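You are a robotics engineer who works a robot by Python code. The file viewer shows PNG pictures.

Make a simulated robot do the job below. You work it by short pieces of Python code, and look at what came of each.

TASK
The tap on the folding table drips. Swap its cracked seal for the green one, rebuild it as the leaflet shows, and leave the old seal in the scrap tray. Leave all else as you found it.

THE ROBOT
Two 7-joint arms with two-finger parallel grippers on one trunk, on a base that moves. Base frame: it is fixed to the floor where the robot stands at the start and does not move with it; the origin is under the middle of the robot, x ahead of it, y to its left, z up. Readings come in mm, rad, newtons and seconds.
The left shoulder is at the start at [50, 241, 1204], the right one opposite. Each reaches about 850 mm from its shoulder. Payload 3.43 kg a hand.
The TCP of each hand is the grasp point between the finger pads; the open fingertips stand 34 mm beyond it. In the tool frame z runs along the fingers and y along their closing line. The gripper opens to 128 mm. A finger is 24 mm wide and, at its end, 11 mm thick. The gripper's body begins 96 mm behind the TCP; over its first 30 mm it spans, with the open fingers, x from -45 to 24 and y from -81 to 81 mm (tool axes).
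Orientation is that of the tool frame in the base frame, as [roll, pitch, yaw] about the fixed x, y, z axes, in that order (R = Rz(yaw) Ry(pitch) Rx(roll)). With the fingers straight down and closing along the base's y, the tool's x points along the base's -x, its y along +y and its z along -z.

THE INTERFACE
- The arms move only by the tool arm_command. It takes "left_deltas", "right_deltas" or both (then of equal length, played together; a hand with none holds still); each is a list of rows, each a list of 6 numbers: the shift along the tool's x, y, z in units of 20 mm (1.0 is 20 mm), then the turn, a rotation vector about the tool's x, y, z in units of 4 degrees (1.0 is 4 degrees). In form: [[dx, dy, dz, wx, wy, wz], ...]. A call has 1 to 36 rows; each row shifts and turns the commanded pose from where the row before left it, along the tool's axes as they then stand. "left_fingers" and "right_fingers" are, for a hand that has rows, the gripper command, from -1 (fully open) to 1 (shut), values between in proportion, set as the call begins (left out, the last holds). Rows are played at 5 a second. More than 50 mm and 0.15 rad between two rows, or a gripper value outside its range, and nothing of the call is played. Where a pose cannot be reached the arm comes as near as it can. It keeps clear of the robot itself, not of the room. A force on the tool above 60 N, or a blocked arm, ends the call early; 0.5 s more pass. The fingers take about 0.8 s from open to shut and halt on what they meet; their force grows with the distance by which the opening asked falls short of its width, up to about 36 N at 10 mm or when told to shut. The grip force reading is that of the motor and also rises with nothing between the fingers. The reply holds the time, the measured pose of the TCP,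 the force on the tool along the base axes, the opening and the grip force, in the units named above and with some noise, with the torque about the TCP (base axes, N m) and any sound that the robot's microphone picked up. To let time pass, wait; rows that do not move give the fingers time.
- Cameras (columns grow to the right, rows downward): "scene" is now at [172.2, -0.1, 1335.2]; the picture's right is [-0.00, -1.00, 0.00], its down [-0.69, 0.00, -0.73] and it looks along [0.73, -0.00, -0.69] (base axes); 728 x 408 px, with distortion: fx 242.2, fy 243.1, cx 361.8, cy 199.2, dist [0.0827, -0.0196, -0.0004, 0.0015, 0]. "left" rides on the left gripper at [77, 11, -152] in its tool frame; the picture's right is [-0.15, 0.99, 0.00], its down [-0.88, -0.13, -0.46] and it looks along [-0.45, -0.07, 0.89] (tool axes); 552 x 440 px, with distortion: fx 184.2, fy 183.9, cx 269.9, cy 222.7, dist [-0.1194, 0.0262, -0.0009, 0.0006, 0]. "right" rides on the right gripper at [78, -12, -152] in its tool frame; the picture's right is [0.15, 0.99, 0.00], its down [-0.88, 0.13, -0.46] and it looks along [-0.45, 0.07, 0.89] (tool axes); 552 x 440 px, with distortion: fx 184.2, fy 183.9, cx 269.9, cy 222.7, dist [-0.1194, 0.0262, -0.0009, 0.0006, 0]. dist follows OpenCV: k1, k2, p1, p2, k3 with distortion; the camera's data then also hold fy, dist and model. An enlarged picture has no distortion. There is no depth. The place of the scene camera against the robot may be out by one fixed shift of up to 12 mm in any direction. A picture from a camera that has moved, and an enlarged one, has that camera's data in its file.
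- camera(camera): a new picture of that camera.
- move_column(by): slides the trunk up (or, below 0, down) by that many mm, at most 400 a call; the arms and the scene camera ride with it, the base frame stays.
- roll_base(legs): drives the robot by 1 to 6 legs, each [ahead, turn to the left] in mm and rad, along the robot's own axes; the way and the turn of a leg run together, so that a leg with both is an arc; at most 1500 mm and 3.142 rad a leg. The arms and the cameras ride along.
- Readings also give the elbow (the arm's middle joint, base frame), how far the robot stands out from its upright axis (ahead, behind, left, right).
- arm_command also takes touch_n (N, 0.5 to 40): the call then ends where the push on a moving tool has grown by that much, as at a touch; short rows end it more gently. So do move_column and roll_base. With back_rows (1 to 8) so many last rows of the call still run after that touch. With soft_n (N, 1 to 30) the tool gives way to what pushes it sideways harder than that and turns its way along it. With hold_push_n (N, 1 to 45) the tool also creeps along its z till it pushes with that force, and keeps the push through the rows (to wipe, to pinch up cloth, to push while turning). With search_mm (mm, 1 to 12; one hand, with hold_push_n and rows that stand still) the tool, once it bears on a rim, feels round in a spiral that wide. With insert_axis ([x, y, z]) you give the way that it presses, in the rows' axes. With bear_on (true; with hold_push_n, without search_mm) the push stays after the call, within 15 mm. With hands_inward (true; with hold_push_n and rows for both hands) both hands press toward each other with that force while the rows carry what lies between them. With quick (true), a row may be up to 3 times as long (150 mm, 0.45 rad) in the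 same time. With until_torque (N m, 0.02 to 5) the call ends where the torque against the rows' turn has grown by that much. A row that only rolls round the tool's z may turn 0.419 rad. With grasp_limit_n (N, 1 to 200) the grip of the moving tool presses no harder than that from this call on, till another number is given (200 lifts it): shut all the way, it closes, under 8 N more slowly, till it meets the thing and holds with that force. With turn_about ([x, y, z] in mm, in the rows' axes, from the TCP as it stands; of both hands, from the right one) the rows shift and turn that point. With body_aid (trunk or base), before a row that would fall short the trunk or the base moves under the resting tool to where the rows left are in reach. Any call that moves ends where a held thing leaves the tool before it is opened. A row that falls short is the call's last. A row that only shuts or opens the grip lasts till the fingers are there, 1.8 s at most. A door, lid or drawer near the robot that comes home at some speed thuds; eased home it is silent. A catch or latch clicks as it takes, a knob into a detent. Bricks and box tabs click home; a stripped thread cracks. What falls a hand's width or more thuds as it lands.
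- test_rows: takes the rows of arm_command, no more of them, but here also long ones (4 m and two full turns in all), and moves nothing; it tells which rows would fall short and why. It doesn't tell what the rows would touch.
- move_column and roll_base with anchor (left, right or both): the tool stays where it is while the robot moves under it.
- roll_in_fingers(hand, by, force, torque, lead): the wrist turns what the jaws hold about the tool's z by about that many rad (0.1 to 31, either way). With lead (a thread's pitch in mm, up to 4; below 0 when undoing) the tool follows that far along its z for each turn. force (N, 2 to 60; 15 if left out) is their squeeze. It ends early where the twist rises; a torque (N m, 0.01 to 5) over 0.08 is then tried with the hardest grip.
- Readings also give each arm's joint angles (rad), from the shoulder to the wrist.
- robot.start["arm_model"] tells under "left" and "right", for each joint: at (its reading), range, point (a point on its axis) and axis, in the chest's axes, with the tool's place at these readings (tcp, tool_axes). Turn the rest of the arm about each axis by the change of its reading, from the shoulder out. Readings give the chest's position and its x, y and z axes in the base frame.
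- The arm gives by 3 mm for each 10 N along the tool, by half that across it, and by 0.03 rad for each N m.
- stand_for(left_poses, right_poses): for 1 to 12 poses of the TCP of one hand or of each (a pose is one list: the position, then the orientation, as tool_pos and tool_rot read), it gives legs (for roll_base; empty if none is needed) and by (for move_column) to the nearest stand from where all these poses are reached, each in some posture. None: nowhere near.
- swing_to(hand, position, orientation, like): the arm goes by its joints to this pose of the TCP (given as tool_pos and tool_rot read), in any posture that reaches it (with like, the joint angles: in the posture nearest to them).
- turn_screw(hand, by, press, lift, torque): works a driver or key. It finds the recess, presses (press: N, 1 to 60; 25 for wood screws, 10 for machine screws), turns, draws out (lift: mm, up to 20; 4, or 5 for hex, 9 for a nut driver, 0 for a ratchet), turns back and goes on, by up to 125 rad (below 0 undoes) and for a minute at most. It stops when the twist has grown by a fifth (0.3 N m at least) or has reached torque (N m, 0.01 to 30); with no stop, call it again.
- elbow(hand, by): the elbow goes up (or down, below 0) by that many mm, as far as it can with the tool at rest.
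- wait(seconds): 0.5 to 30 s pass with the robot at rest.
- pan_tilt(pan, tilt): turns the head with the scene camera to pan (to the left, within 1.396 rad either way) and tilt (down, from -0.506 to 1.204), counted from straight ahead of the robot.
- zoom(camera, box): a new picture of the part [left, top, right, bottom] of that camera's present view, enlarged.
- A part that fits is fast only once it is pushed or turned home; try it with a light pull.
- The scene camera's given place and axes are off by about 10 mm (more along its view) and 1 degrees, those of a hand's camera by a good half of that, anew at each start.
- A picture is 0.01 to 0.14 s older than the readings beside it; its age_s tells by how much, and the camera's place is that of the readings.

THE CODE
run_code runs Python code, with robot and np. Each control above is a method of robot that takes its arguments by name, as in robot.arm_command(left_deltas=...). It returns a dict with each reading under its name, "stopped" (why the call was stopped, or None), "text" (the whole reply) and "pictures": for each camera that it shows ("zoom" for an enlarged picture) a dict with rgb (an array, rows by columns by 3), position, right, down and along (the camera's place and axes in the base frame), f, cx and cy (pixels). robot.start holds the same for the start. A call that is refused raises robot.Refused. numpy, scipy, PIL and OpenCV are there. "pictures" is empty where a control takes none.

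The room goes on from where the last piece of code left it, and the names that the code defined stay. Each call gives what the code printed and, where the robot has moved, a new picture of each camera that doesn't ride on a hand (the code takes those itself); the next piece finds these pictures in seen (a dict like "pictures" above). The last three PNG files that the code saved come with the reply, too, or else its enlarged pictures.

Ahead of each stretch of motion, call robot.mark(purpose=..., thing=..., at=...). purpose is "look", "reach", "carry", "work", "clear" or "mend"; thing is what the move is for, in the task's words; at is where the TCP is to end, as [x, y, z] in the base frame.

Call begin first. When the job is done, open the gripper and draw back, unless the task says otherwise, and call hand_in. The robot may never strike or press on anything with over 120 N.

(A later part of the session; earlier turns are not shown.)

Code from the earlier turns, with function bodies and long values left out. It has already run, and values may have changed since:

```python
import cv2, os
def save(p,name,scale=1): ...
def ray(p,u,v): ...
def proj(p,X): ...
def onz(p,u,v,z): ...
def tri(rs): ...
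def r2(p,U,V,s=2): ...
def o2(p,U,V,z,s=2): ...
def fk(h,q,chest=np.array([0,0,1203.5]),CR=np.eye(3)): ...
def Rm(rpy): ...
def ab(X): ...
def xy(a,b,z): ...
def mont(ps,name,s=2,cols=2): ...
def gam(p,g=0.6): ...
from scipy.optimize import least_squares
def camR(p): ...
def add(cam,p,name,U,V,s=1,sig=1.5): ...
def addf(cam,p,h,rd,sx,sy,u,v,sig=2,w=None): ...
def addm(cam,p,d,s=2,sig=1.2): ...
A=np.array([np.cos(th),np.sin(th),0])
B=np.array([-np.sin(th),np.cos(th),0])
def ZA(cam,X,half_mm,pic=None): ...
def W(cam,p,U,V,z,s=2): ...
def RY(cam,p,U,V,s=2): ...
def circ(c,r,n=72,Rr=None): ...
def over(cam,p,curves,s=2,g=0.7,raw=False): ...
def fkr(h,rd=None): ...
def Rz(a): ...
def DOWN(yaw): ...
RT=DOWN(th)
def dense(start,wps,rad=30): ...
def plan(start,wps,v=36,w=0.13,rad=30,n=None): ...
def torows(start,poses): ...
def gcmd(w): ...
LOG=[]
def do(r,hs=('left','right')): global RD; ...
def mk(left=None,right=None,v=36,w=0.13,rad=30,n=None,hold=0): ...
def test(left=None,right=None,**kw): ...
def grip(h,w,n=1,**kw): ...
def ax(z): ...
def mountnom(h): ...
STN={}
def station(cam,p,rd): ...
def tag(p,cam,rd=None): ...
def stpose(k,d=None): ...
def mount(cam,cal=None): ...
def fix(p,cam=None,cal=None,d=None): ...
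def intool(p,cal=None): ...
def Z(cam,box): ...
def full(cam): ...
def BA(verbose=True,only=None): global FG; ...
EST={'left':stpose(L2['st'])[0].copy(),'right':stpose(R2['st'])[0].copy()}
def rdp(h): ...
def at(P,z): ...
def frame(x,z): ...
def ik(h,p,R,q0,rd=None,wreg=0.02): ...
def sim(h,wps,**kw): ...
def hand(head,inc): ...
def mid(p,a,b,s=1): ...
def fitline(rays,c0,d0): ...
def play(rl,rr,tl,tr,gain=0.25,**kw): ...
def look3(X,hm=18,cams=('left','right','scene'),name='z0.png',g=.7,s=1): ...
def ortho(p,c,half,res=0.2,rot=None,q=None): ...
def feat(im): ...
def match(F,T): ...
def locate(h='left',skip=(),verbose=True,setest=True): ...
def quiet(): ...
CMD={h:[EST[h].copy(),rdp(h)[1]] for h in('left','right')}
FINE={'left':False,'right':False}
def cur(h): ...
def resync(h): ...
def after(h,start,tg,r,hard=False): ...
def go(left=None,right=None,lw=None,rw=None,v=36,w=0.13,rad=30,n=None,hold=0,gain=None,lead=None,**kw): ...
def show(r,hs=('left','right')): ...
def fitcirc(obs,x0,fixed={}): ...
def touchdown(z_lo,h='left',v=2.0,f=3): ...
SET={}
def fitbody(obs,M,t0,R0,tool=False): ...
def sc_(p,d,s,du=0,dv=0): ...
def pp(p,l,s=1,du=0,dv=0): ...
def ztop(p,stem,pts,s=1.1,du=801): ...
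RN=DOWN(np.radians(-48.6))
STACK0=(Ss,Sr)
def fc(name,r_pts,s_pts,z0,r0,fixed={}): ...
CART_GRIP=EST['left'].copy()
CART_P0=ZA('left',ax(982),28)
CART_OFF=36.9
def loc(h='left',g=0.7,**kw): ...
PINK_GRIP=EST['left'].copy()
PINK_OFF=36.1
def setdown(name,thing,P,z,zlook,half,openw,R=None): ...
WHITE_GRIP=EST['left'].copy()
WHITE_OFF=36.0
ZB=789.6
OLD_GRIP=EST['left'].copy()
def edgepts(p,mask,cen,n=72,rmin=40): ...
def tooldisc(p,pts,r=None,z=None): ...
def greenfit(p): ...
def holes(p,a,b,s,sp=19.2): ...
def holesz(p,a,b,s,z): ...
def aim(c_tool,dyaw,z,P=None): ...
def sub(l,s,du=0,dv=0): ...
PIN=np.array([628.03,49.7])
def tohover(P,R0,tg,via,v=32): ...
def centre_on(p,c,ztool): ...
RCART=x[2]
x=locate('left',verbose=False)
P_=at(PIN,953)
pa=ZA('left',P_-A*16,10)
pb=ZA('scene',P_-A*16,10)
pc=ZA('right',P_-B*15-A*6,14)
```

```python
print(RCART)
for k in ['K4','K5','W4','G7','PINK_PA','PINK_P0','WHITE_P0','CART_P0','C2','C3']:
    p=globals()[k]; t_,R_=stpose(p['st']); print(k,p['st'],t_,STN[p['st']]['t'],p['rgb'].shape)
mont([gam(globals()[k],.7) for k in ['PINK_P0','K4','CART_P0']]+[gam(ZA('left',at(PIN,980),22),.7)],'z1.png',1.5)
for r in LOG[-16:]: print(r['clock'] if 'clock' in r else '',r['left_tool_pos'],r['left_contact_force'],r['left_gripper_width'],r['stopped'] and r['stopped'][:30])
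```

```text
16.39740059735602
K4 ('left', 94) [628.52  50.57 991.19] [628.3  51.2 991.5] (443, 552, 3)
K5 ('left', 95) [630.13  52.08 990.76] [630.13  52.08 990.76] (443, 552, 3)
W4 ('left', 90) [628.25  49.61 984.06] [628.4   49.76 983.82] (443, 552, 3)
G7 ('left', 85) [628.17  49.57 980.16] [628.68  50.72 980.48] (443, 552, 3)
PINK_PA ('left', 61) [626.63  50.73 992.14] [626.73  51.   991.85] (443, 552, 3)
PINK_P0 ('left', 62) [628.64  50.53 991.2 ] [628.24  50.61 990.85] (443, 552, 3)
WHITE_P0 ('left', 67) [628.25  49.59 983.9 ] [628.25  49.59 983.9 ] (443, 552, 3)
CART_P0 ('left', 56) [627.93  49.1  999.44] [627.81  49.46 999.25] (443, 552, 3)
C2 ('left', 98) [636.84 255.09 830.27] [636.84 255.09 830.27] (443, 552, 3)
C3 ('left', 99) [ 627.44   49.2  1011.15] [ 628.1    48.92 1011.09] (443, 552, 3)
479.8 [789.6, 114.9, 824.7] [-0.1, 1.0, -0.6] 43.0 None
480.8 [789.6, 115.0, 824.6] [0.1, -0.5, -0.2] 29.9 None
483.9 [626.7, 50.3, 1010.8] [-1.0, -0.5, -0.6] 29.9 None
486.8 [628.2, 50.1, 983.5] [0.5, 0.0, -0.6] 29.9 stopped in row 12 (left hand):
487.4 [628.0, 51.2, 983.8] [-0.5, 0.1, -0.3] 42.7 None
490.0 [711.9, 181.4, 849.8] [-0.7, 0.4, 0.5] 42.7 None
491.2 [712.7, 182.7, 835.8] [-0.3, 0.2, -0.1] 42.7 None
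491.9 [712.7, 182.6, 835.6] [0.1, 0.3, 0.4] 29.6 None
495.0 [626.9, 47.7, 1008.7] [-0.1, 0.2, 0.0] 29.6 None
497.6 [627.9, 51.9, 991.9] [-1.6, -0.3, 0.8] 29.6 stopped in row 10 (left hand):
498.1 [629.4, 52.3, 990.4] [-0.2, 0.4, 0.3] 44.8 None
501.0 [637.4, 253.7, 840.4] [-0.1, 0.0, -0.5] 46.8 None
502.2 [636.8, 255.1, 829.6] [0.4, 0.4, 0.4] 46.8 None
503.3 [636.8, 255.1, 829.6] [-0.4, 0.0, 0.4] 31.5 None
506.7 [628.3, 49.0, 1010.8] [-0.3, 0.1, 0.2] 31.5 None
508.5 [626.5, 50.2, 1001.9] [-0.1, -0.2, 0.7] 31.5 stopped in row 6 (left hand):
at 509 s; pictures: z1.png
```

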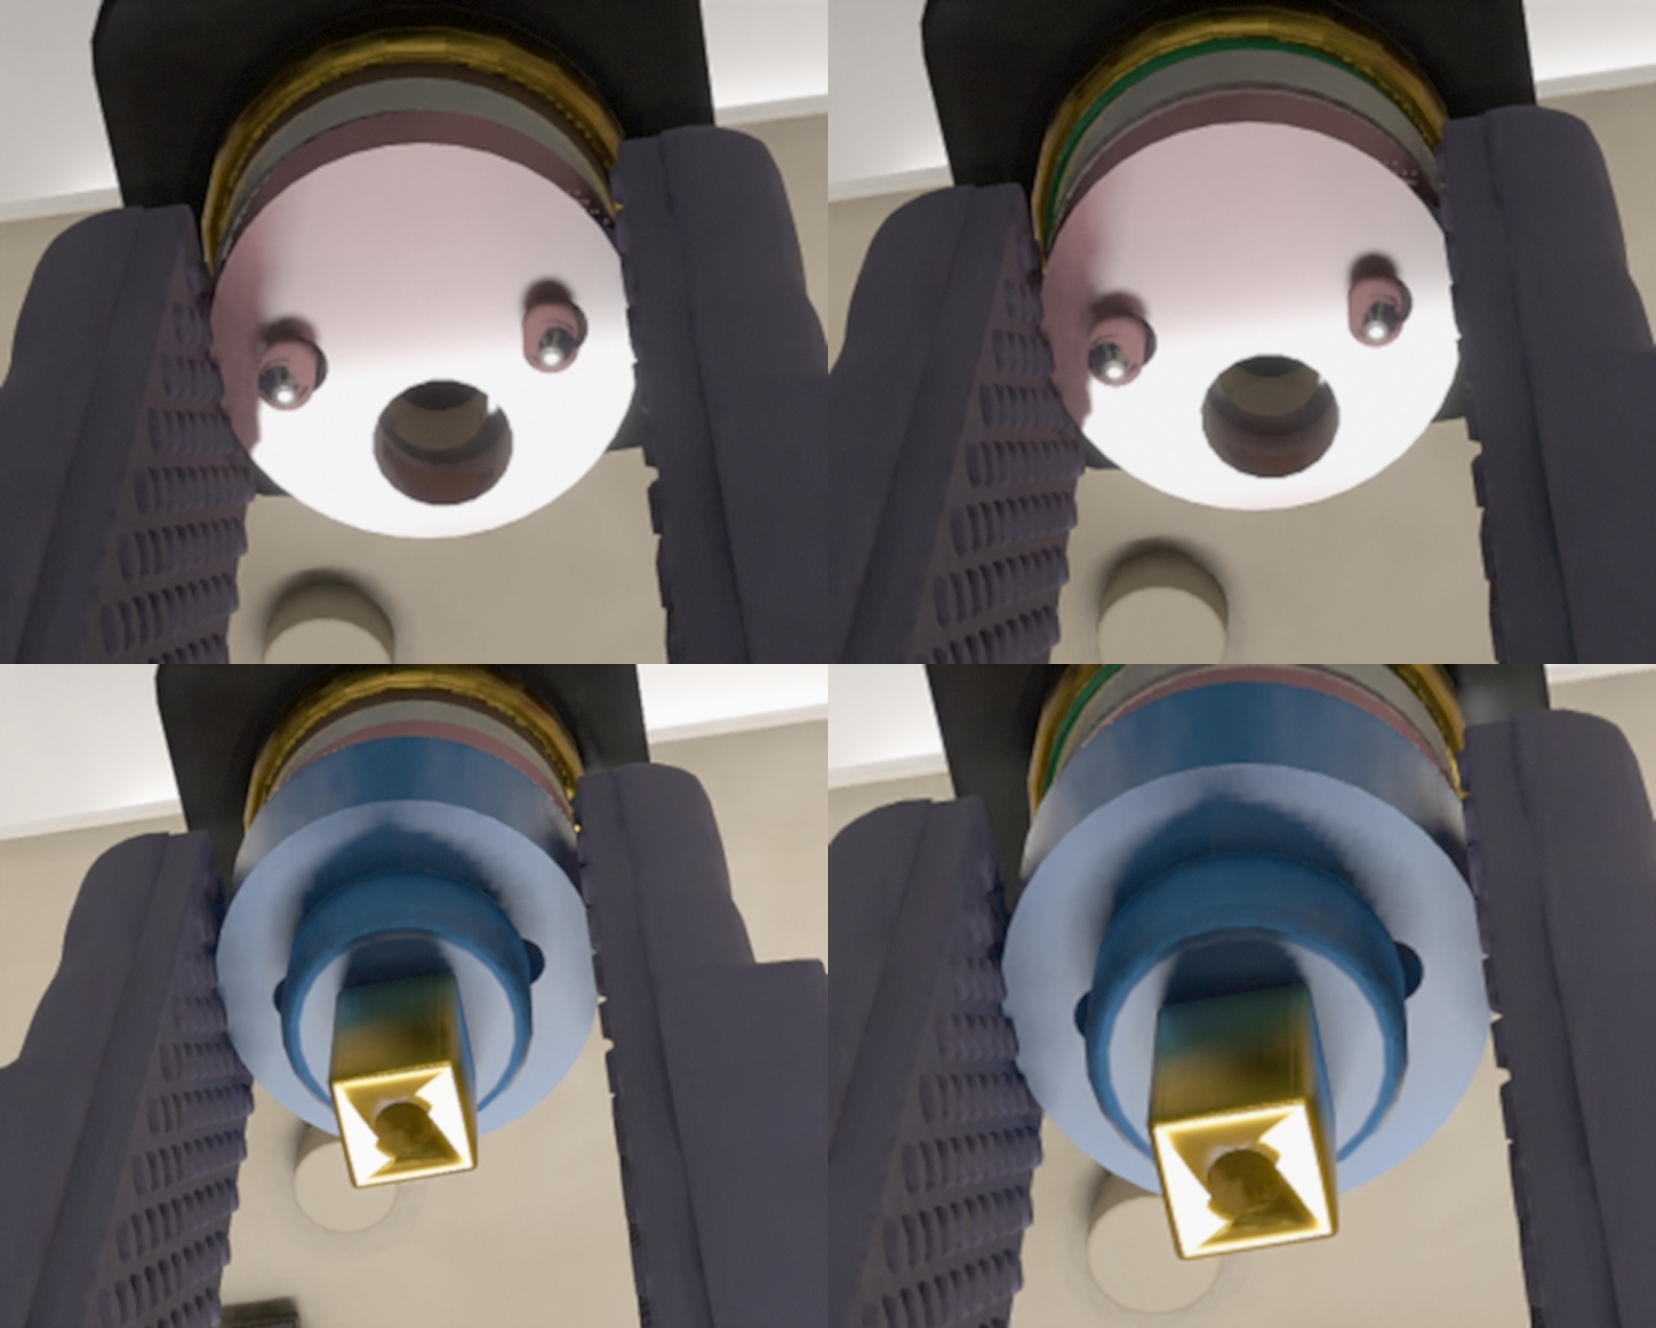

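```python
robot.mark(purpose="clear",thing="blue cartridge",at=[627.7,49.4,1002])
grip('left',56)
x=loc(g=.3)
CART_PS=look3(ax(980),30,s=1.3,cams=('left','scene'))
mont([gam(CART_PS[0],.7),gam(CART_PS[1],.7),gam(CART_P0,.7),gam(STACK0[0],.7)],'z0.png',1.3)
```

```text
t 509.3  chest z 1200.3
 left: pos [ 629.2   49.5 1002.4] z_ax [0.0, 0.002, -1.0] yaw 16.82 F [0.3, -0.4, 0.2] T [-0.02, -0.01, 0.0] w 55.8 gf 0.0 elbow_ab [ 681.  160. 1243.] q [1.73, 0.51, -1.59, 2.18, 1.72, -1.54, 1.85]
loc left [ 628.21   49.87 1002.32] true-CMD [0.46 0.47 0.42] z_ax [0.0006, 0.0029, -1.0] yaw 16.76
at 509 s; pictures: scene, z0.png
```

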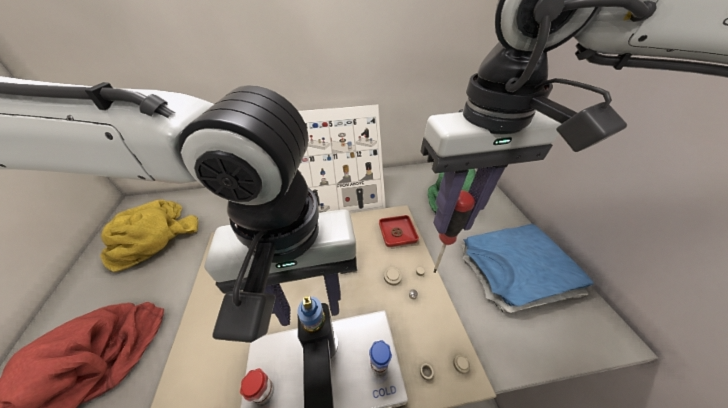

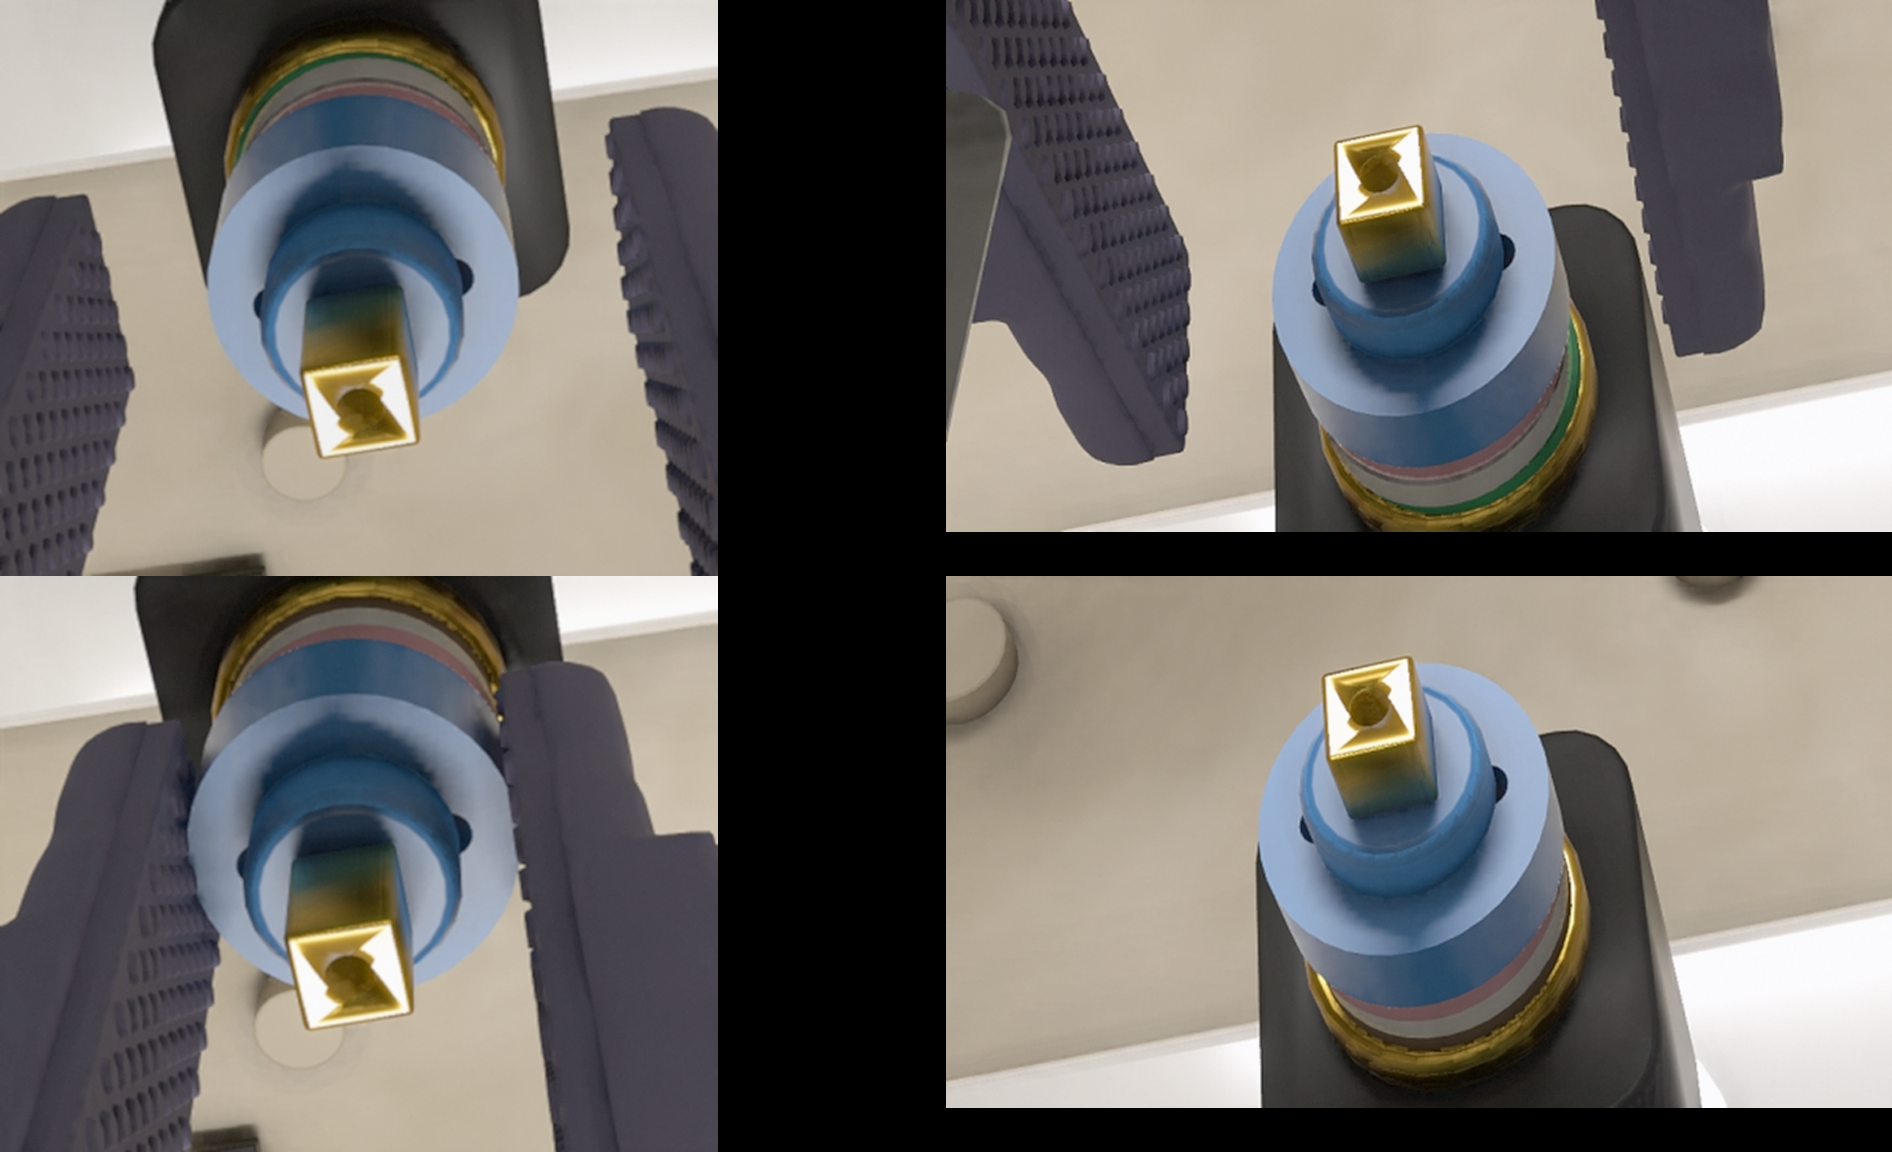

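```python
def circ(c,r,n=36,R=None):
    t=np.linspace(0,2*np.pi,n,endpoint=False); v=np.stack([np.cos(t),np.sin(t),0*t],1)*r
    return np.array(c)+(v if R is None else v@R.T)
Pn=SET['nut']['cmd'][0][:2]
pn=ZA('left',at(Pn,815),45); ps_=ZA('right',at(Pn,815),45)
mont([over('left',pn,[circ(at(Pn,ZB),20.3),circ(at(Pn,ZB+45),20.3)],1.5),over('right',ps_,[circ(at(Pn,ZB),20.3),circ(at(Pn,ZB+45),20.3)],1.5),cv2.resize(gam(SET['nut']['pic_held'],.7),None,fx=1.5,fy=1.5),cv2.resize(gam(SET['nut']['pic'],.7),None,fx=1.5,fy=1.5)],'z0.png',1)
print(SET['nut']['cmd'],RN)
```

```text
(array([876.12, 141.14, 847.9 ]), array([[-0.96, -0.29,  0.  ],
       [-0.29,  0.96,  0.  ],
       [-0.  ,  0.  , -1.  ]])) [[-0.66  0.75  0.  ]
 [ 0.75  0.66  0.  ]
 [ 0.    0.   -1.  ]]
at 509 s; pictures: z0.png
```

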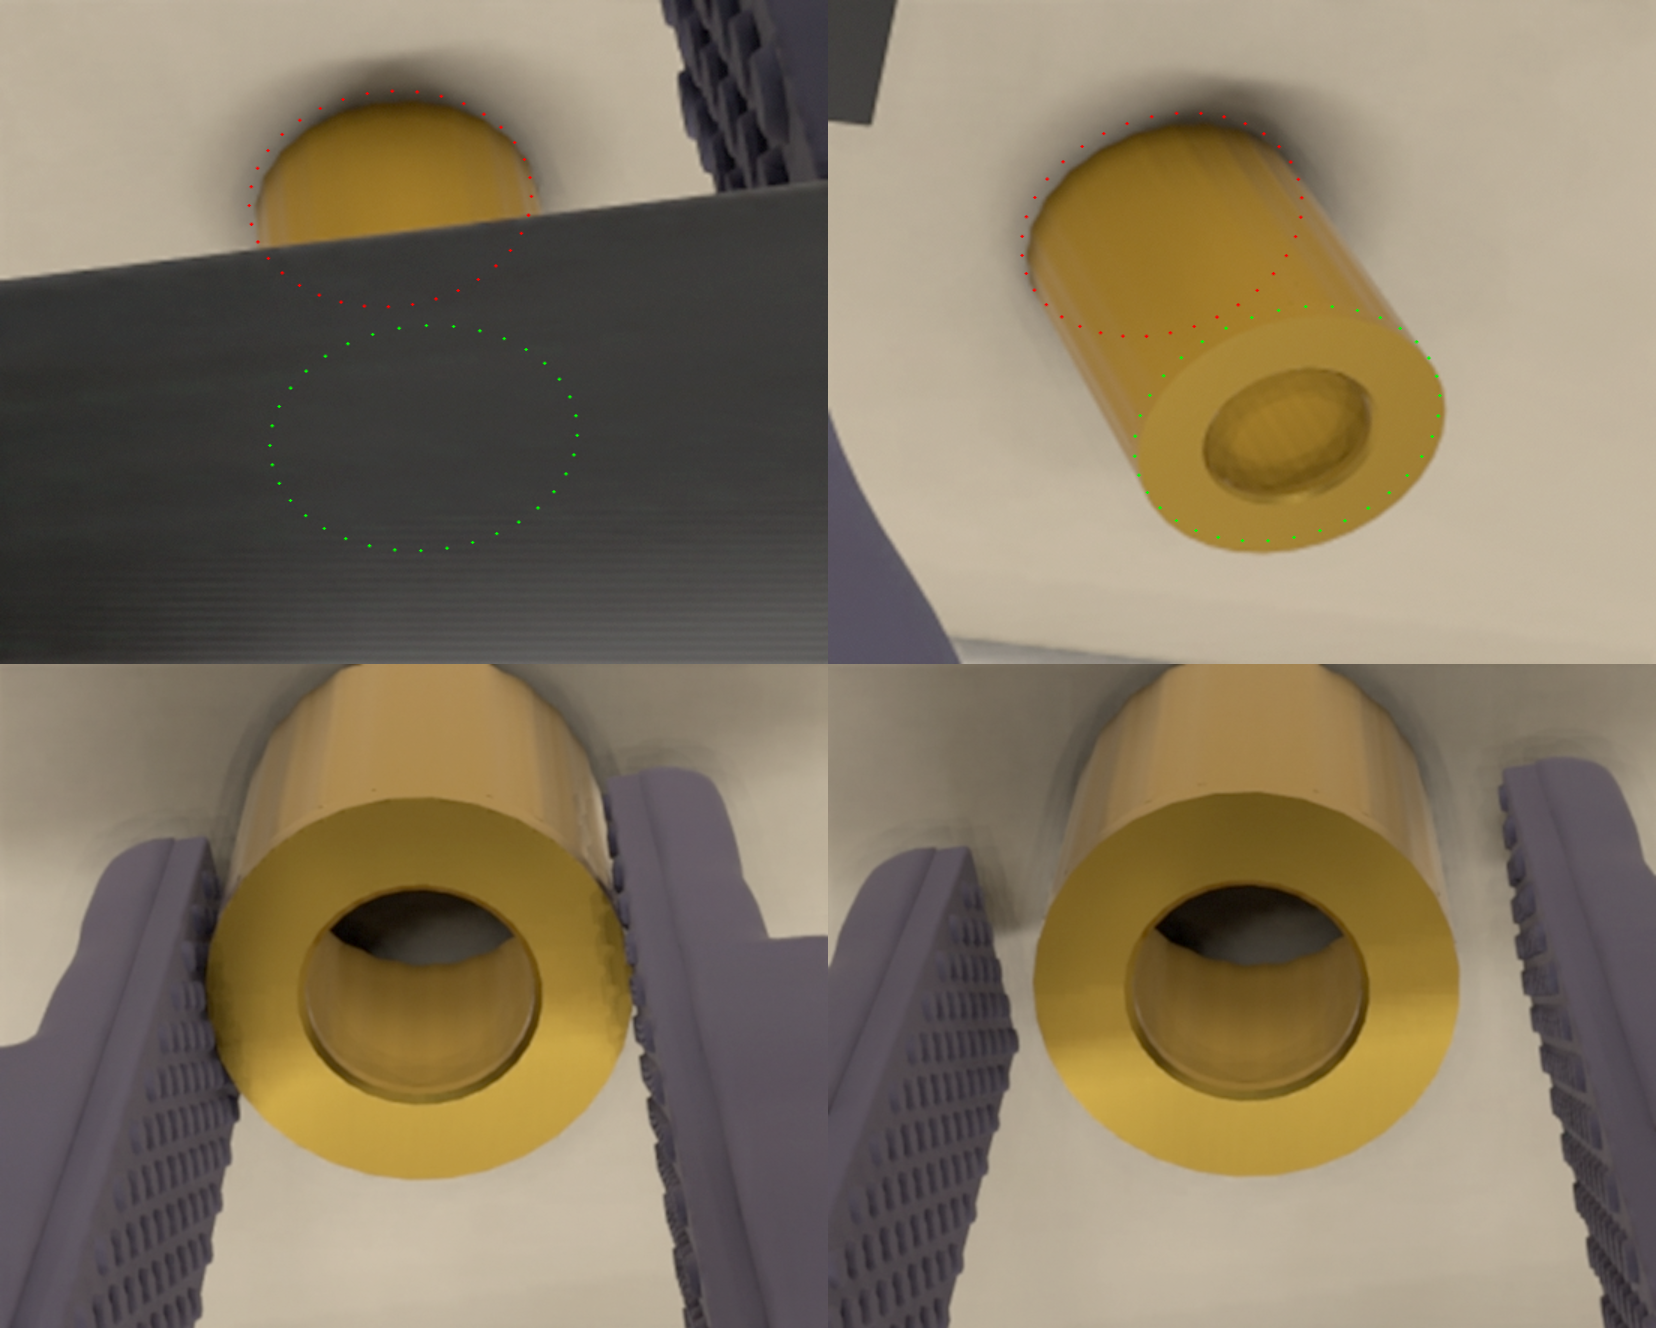

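```python
Pn=SET['nut']['cmd'][0][:2]+np.array([.4,.1])
robot.mark(purpose="reach",thing="brass nut",at=at(Pn,847.9).tolist())
p0,R0=cur('left')
r=go([(at(p0,1058)+A*6,RT,25),(at(Pn,1000)-A*45,RT,60),(at(Pn,905),RT,25),(at(Pn,847.9),RT)],v=34)
NA=ZA('left',at(Pn,832),30); NS=look3(ax(968),32,cams=('right','scene'))
mont([gam(NA,.7),gam(NS[0],.7),gam(NS[1],.7),gam(STACK0[1],.7)],'z0.png',1.3)
```

```text
rows 15
t 512.7  chest z 1198.1
 left: pos [876.4 141.2 848.3] z_ax [-0.0, 0.005, -1.0] yaw 16.71 F [-0.6, -0.6, -0.2] T [0.03, 0.01, -0.03] w 55.8 gf 0.0 elbow_ab [ 688.  107. 1156.] q [1.43, 0.33, -1.72, 1.06, 1.54, -1.34, 0.93]
   left reading-target [-0.12 -0.04  0.4 ] rot err mrad [4.69 0.36 1.87]
at 513 s; pictures: scene, z0.png
```

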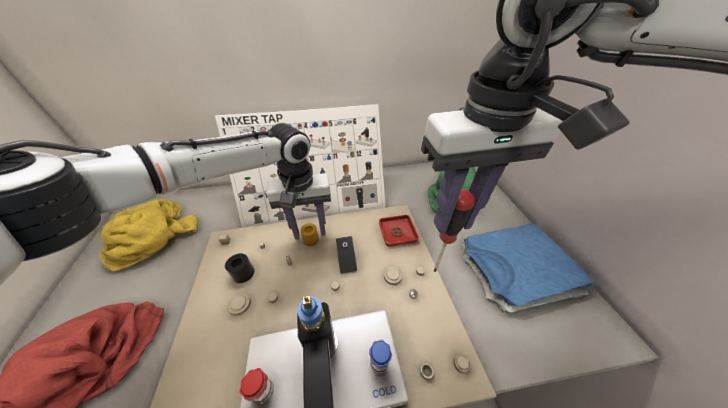

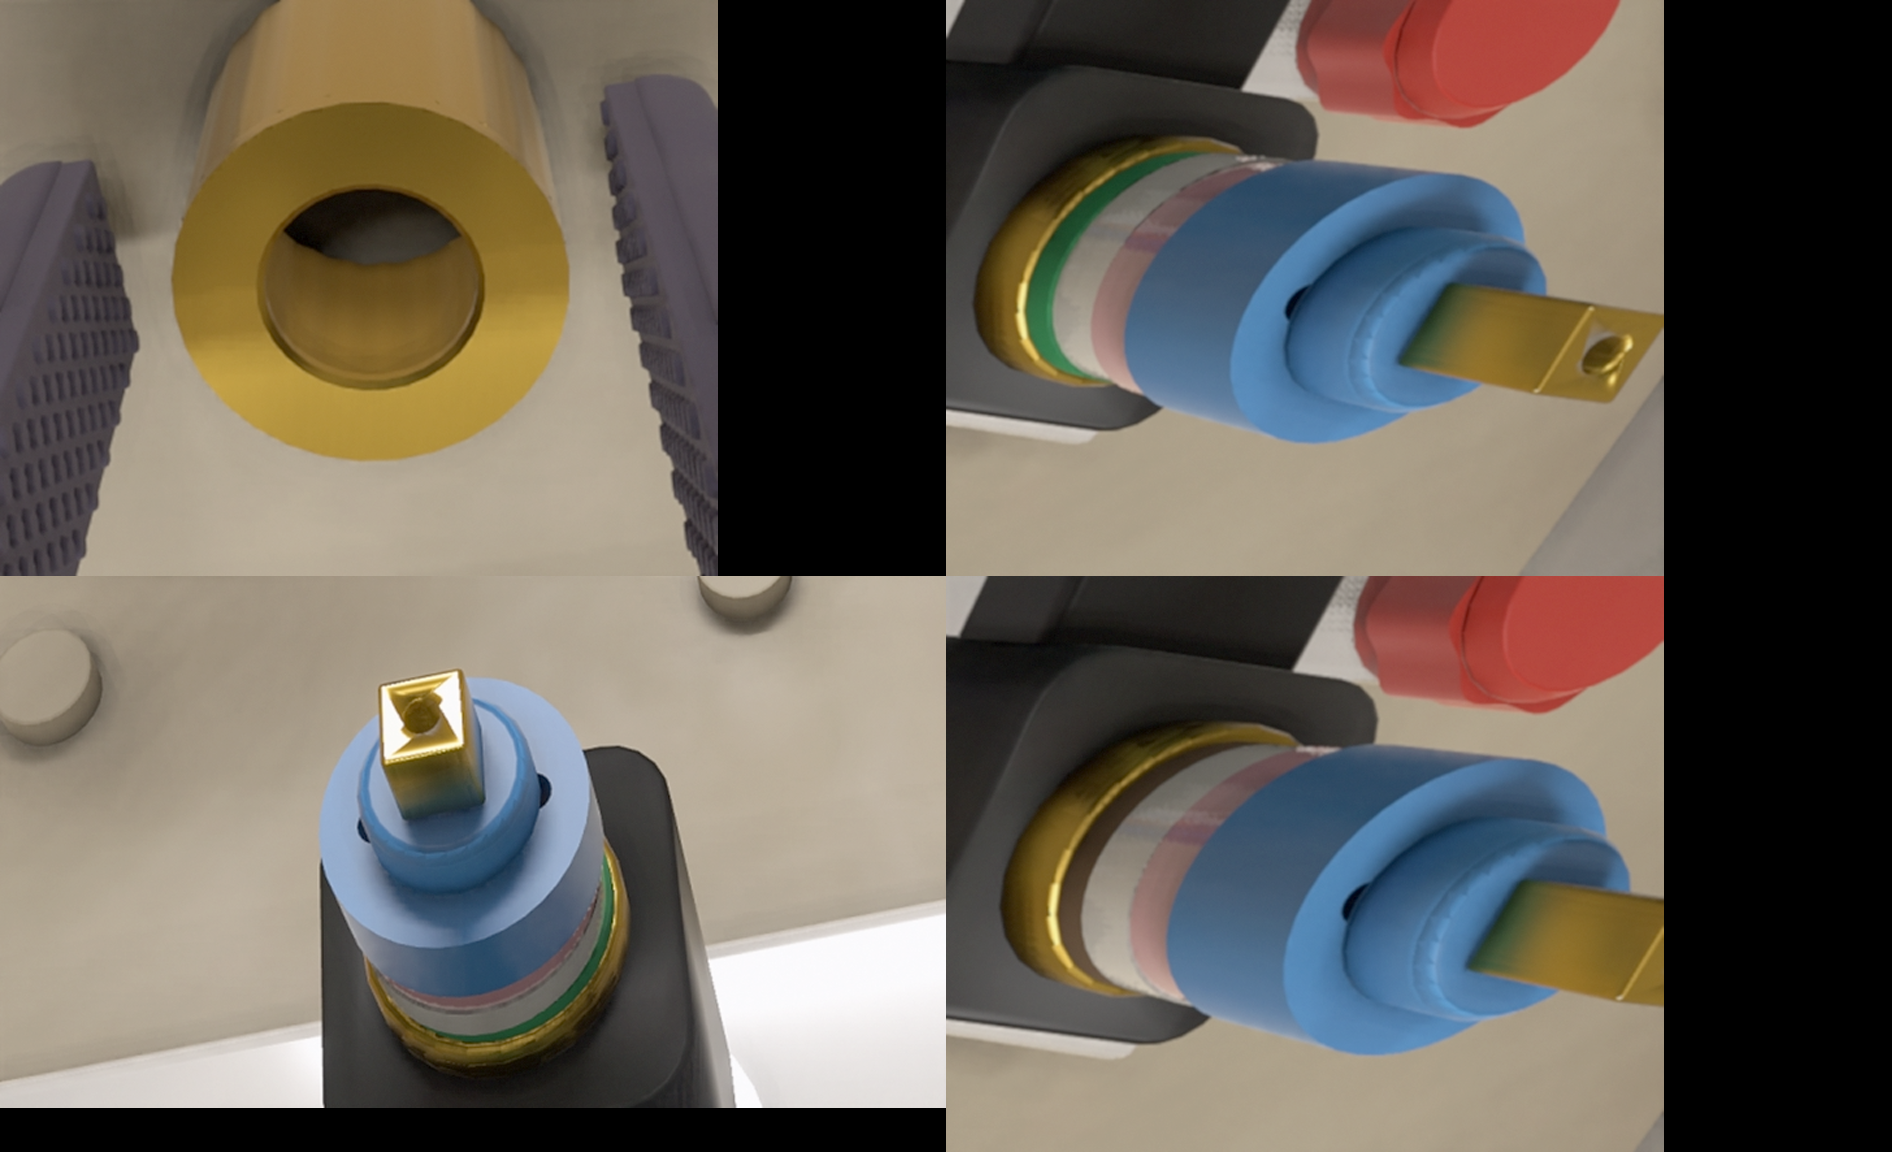

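```python
from scipy.ndimage import map_coordinates, gaussian_filter
def edgefit(p,q,x0,free=(0,1,2),span=1.0,angs=None,R=None,it=3,sig=1.0,ret=False):
    "fit circle x=(cx,cy,z,r) in frame of camera model q to the strongest nearby colour edges"
    im=np.stack([gaussian_filter(p['rgb'][...,k].astype(float)**.7,sig) for k in range(3)],-1); x=np.array(x0,float)
    angs=np.radians(np.arange(0,360,5) if angs is None else np.array(angs)); E=np.stack([np.cos(angs),np.sin(angs),0*angs],1)
    H_,W_=im.shape[:2]
    for _ in range(it):
        ds=np.linspace(-span,span,41); P=[];Wt=[]
        for e in E:
            uv=proj(q,x[:3]+np.outer(x[3]+ds,e))
            if uv.min()<2 or uv[:,0].max()>W_-3 or uv[:,1].max()>H_-3: continue
            v=np.stack([map_coordinates(im[...,k],[uv[:,1],uv[:,0]],order=1) for k in range(3)],-1)
            g=np.linalg.norm(np.gradient(v,axis=0),axis=1); k=np.argmax(g[1:-1])+1
            dd=g[k-1]-2*g[k]+g[k+1]; o=0 if dd>=0 else np.clip(.5*(g[k-1]-g[k+1])/dd,-.5,.5)
            P.append(uv[k]+o*(uv[k+1]-uv[k-1])/2); Wt.append(g[k])
        rs=[ray(q,u,v) for u,v in P]; o=rs[0][0]; D=np.array([a[1] for a in rs])
        def f(y):
            z=x.copy(); z[list(free)]=y; X=o+D*((z[2]-o[2])/D[:,2])[:,None]; return np.linalg.norm(X[:,:2]-z[:2],axis=1)-z[3]
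        s=least_squares(f,x[list(free)],loss='cauchy',f_scale=.06); x[list(free)]=s.x; span=max(span*.6,.35)
    return (x,np.median(np.abs(s.fun)),np.array(P)) if ret else (x.round(2),round(float(np.median(np.abs(s.fun))),3))
x0,_=tooldisc(NA,sub([(172,285),(370,102),(569,280),(372,460)],1.3),r=20.3); print(x0,_)
print(edgefit(NA,intool(NA),[*x0,20.3]))
print(edgefit(NA,intool(NA),[x0[0],x0[1],13.6,20.3],free=(0,1,3)))
print(edgefit(NA,intool(NA),[x0[0],x0[1],13.6,11.4],free=(0,1,3),span=.5))
ph=SET['nut']['pic_held']; print(edgefit(ph,intool(ph),[0,0,13.6,20.3],free=(0,1,3),span=2))
quiet()
```

```text
[ 1.79  1.28 11.57] 0.006788503500868471
(array([ 1.88,  1.26, 11.37, 20.3 ]), 0.03)
(array([ 0.81,  1.07, 13.6 , 20.56]), 0.029)
(array([ 1.13,  1.13, 13.6 , 11.  ]), 0.041)
(array([-0.09, -0.27, 13.6 , 20.54]), 0.05)
at 513 s; pictures: q.png
```

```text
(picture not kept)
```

```python
p0,R0=cur('left'); tg=p0+R0@np.array([.75,.9,0])
r=go([(tg,R0)],lw=0,n=2,hold=2)
NB=ZA('left',at(Pn,832),30)
print(edgefit(NB,intool(NB),[0,0,13.6,20.56],free=(0,1,2),span=1.5), edgefit(NB,intool(NB),[0,0,13.6,20.56],free=(0,1,3),span=1.5))
mont([gam(NB,.7)],'z0.png',1,1)
```

```text
rows 4
t 514.1  chest z 1198.1
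 left: pos [876.2 141.4 847.6] z_ax [-0.0, 0.005, -1.0] yaw 16.71 F [0.5, 0.3, 0.9] T [0.0, -0.01, -0.05] w 40.1 gf 36.0 elbow_ab [ 690.  106. 1154.] q [1.43, 0.33, -1.72, 1.06, 1.54, -1.34, 0.93]
   left reading-target [ 0.68 -0.48 -0.38] rot err mrad [3.98 0.3  1.59]
(array([ 0.12, -0.24, 13.19, 20.56]), 0.04) (array([-0.08, -0.28, 13.6 , 20.61]), 0.04)
at 514 s; pictures: scene, z0.png
```

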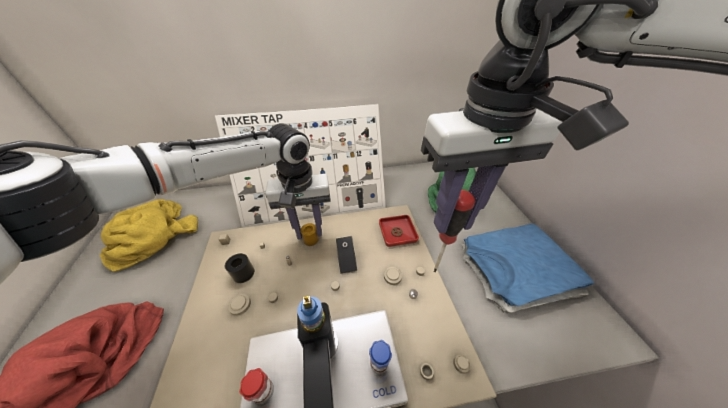

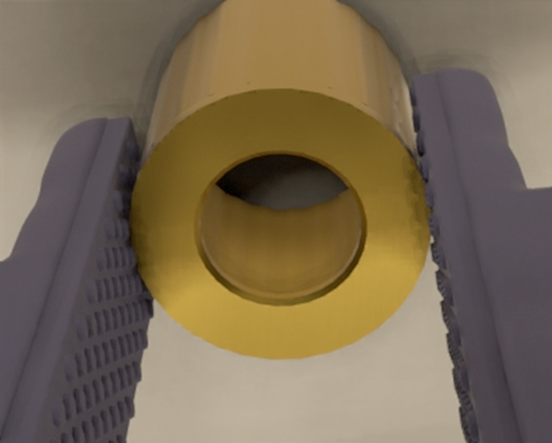

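```python
cN=np.array([0,-.26,13.4])
def over_axis(cc,z,R=RT,P=None):
    P=PIN if P is None else P; o=R@cc; return (np.array([P[0]-o[0],P[1]-o[1],z]),R)
tg=over_axis(cN,1045)
robot.mark(purpose="carry",thing="brass nut",at=[628,49.8,1001])
p0,R0=cur('left')
r=go([(at(p0,930),RT,40),(at(PIN,1092)+A*95,RT,50),(at(tg[0],1088),RT,12),tg],v=32)
x=loc(g=.25)
NC=look3(ax(990),42,s=1.3)
```

```text
rows 16
t 517.6  chest z 1200.7
 left: pos [ 625.    50.7 1044.9] z_ax [-0.0, 0.005, -1.0] yaw 16.71 F [0.6, -0.3, -0.6] T [-0.01, 0.01, -0.02] w 40.1 gf 36.0 elbow_ab [ 674.  161. 1268.] q [1.81, 0.51, -1.52, 2.16, 1.84, -1.6, 1.84]
   left reading-target [-2.96  0.75 -0.1 ] rot err mrad [4.69 0.36 1.87]
loc left [ 625.64   50.47 1045.36] true-CMD [-1.72  0.37  0.38] z_ax [0.0002, 0.0037, -1.0] yaw 16.66
at 518 s; pictures: scene, z0.png
```

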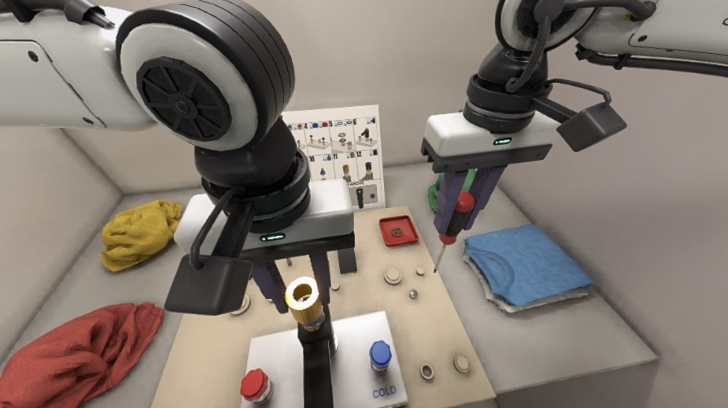

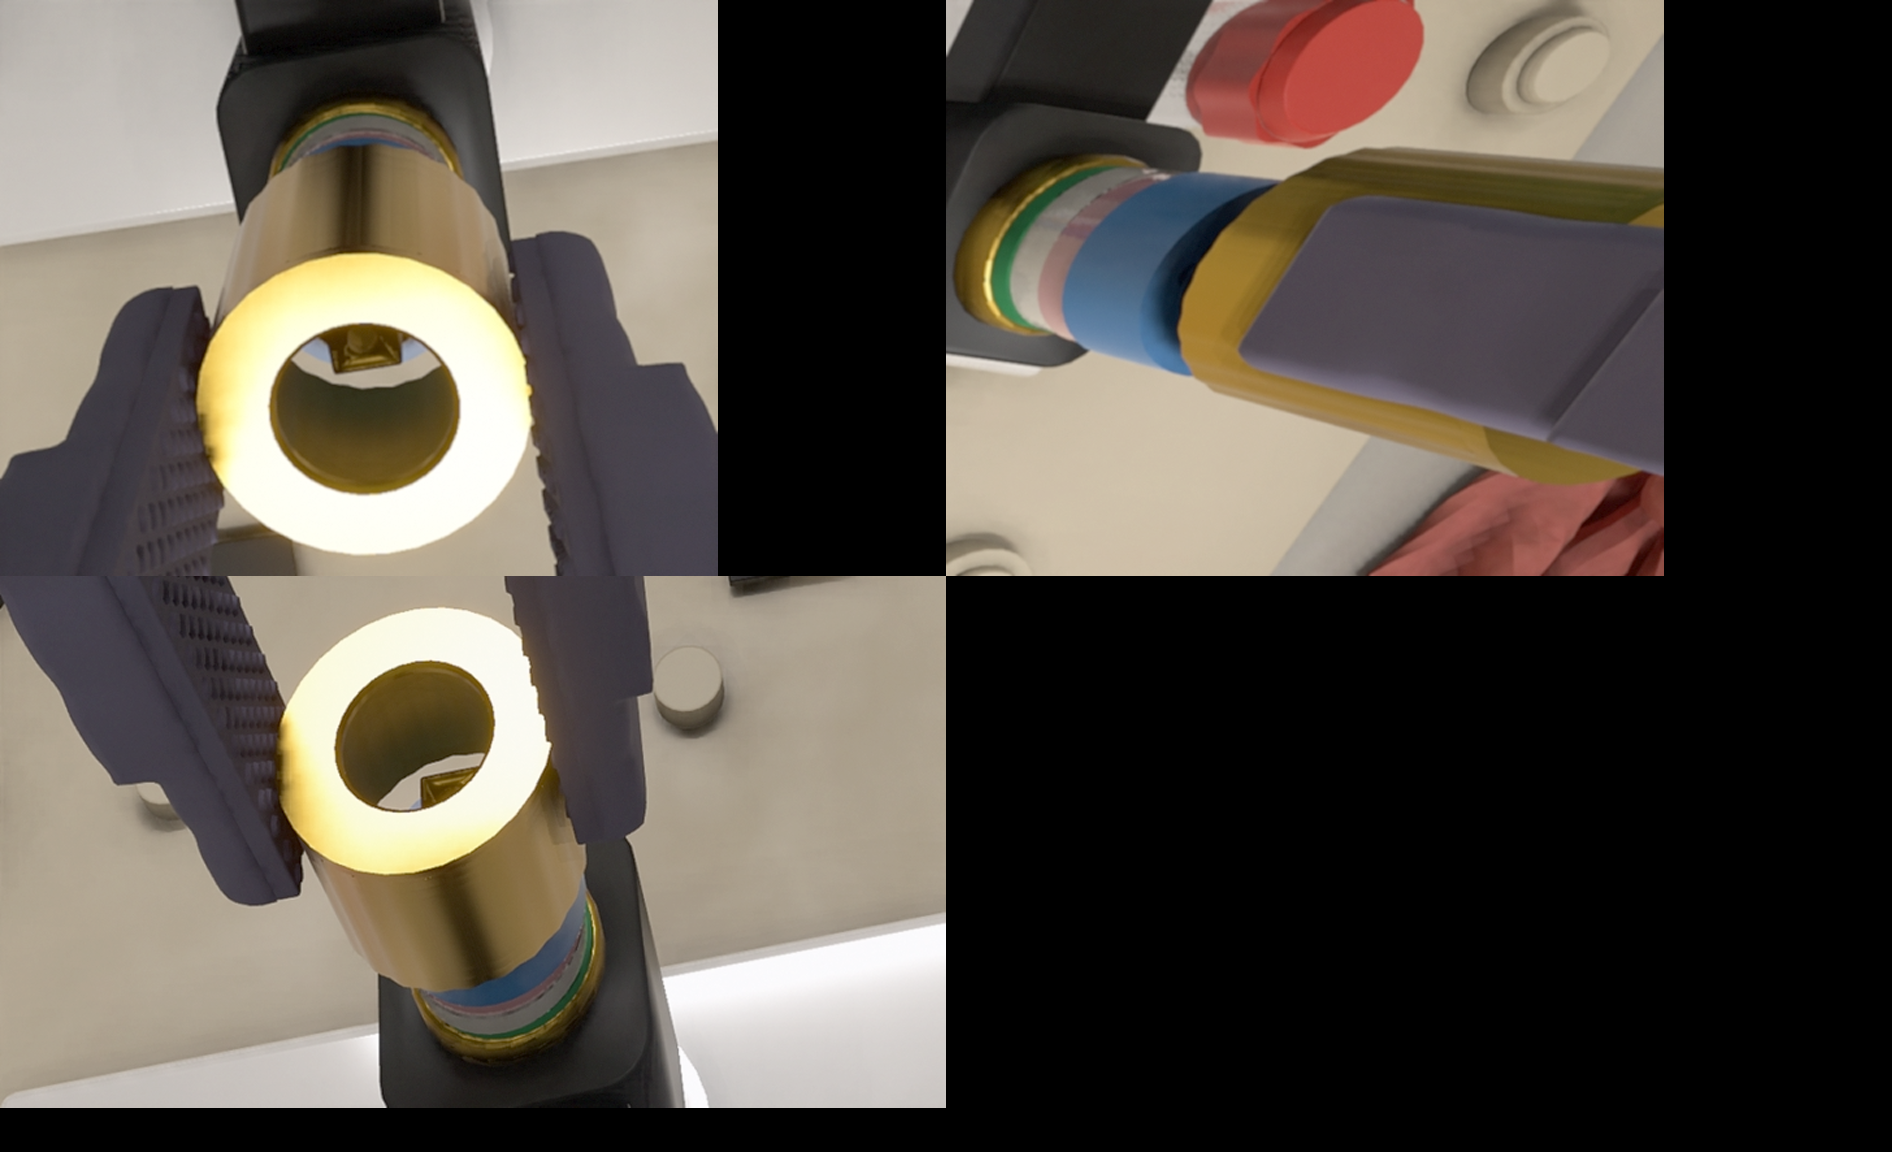

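```python
CMD['left'][0]=CMD['left'][0]+.4*(x[0]-CMD['left'][0])
r=go([(over_axis(cN,1041)[0],RT,2),over_axis(cN,996)],v=4.5,touch_n=6)
x=loc(g=.5)
ND=look3(ax(965),42,s=1.3)
```

```text
rows 14
t 520.8 STOPPED: stopped in row 13 (left hand): the force on the tool changed by as much as was asked; the commanded pose now lies on the row's line, as far along as the tool got chest z 1200.7
 left: pos [ 628.2   49.8 1001.2] z_ax [0.002, -0.001, -1.0] yaw 16.76 F [-0.2, -0.8, 0.6] T [0.11, -0.01, -0.01] w 40.1 gf 35.9 elbow_ab [ 678.  164. 1244.] q [1.72, 0.52, -1.59, 2.18, 1.71, -1.54, 1.85]
   left reading-target [ 0.24 -0.15  5.2 ] rot err mrad [-0.95 -2.37  2.87]
loc left [ 628.01   50.23 1001.09] true-CMD [ 0.05  0.29 -0.11] z_ax [0.0031, -0.0012, -1.0] yaw 16.67
at 521 s; pictures: scene, z0.png
```

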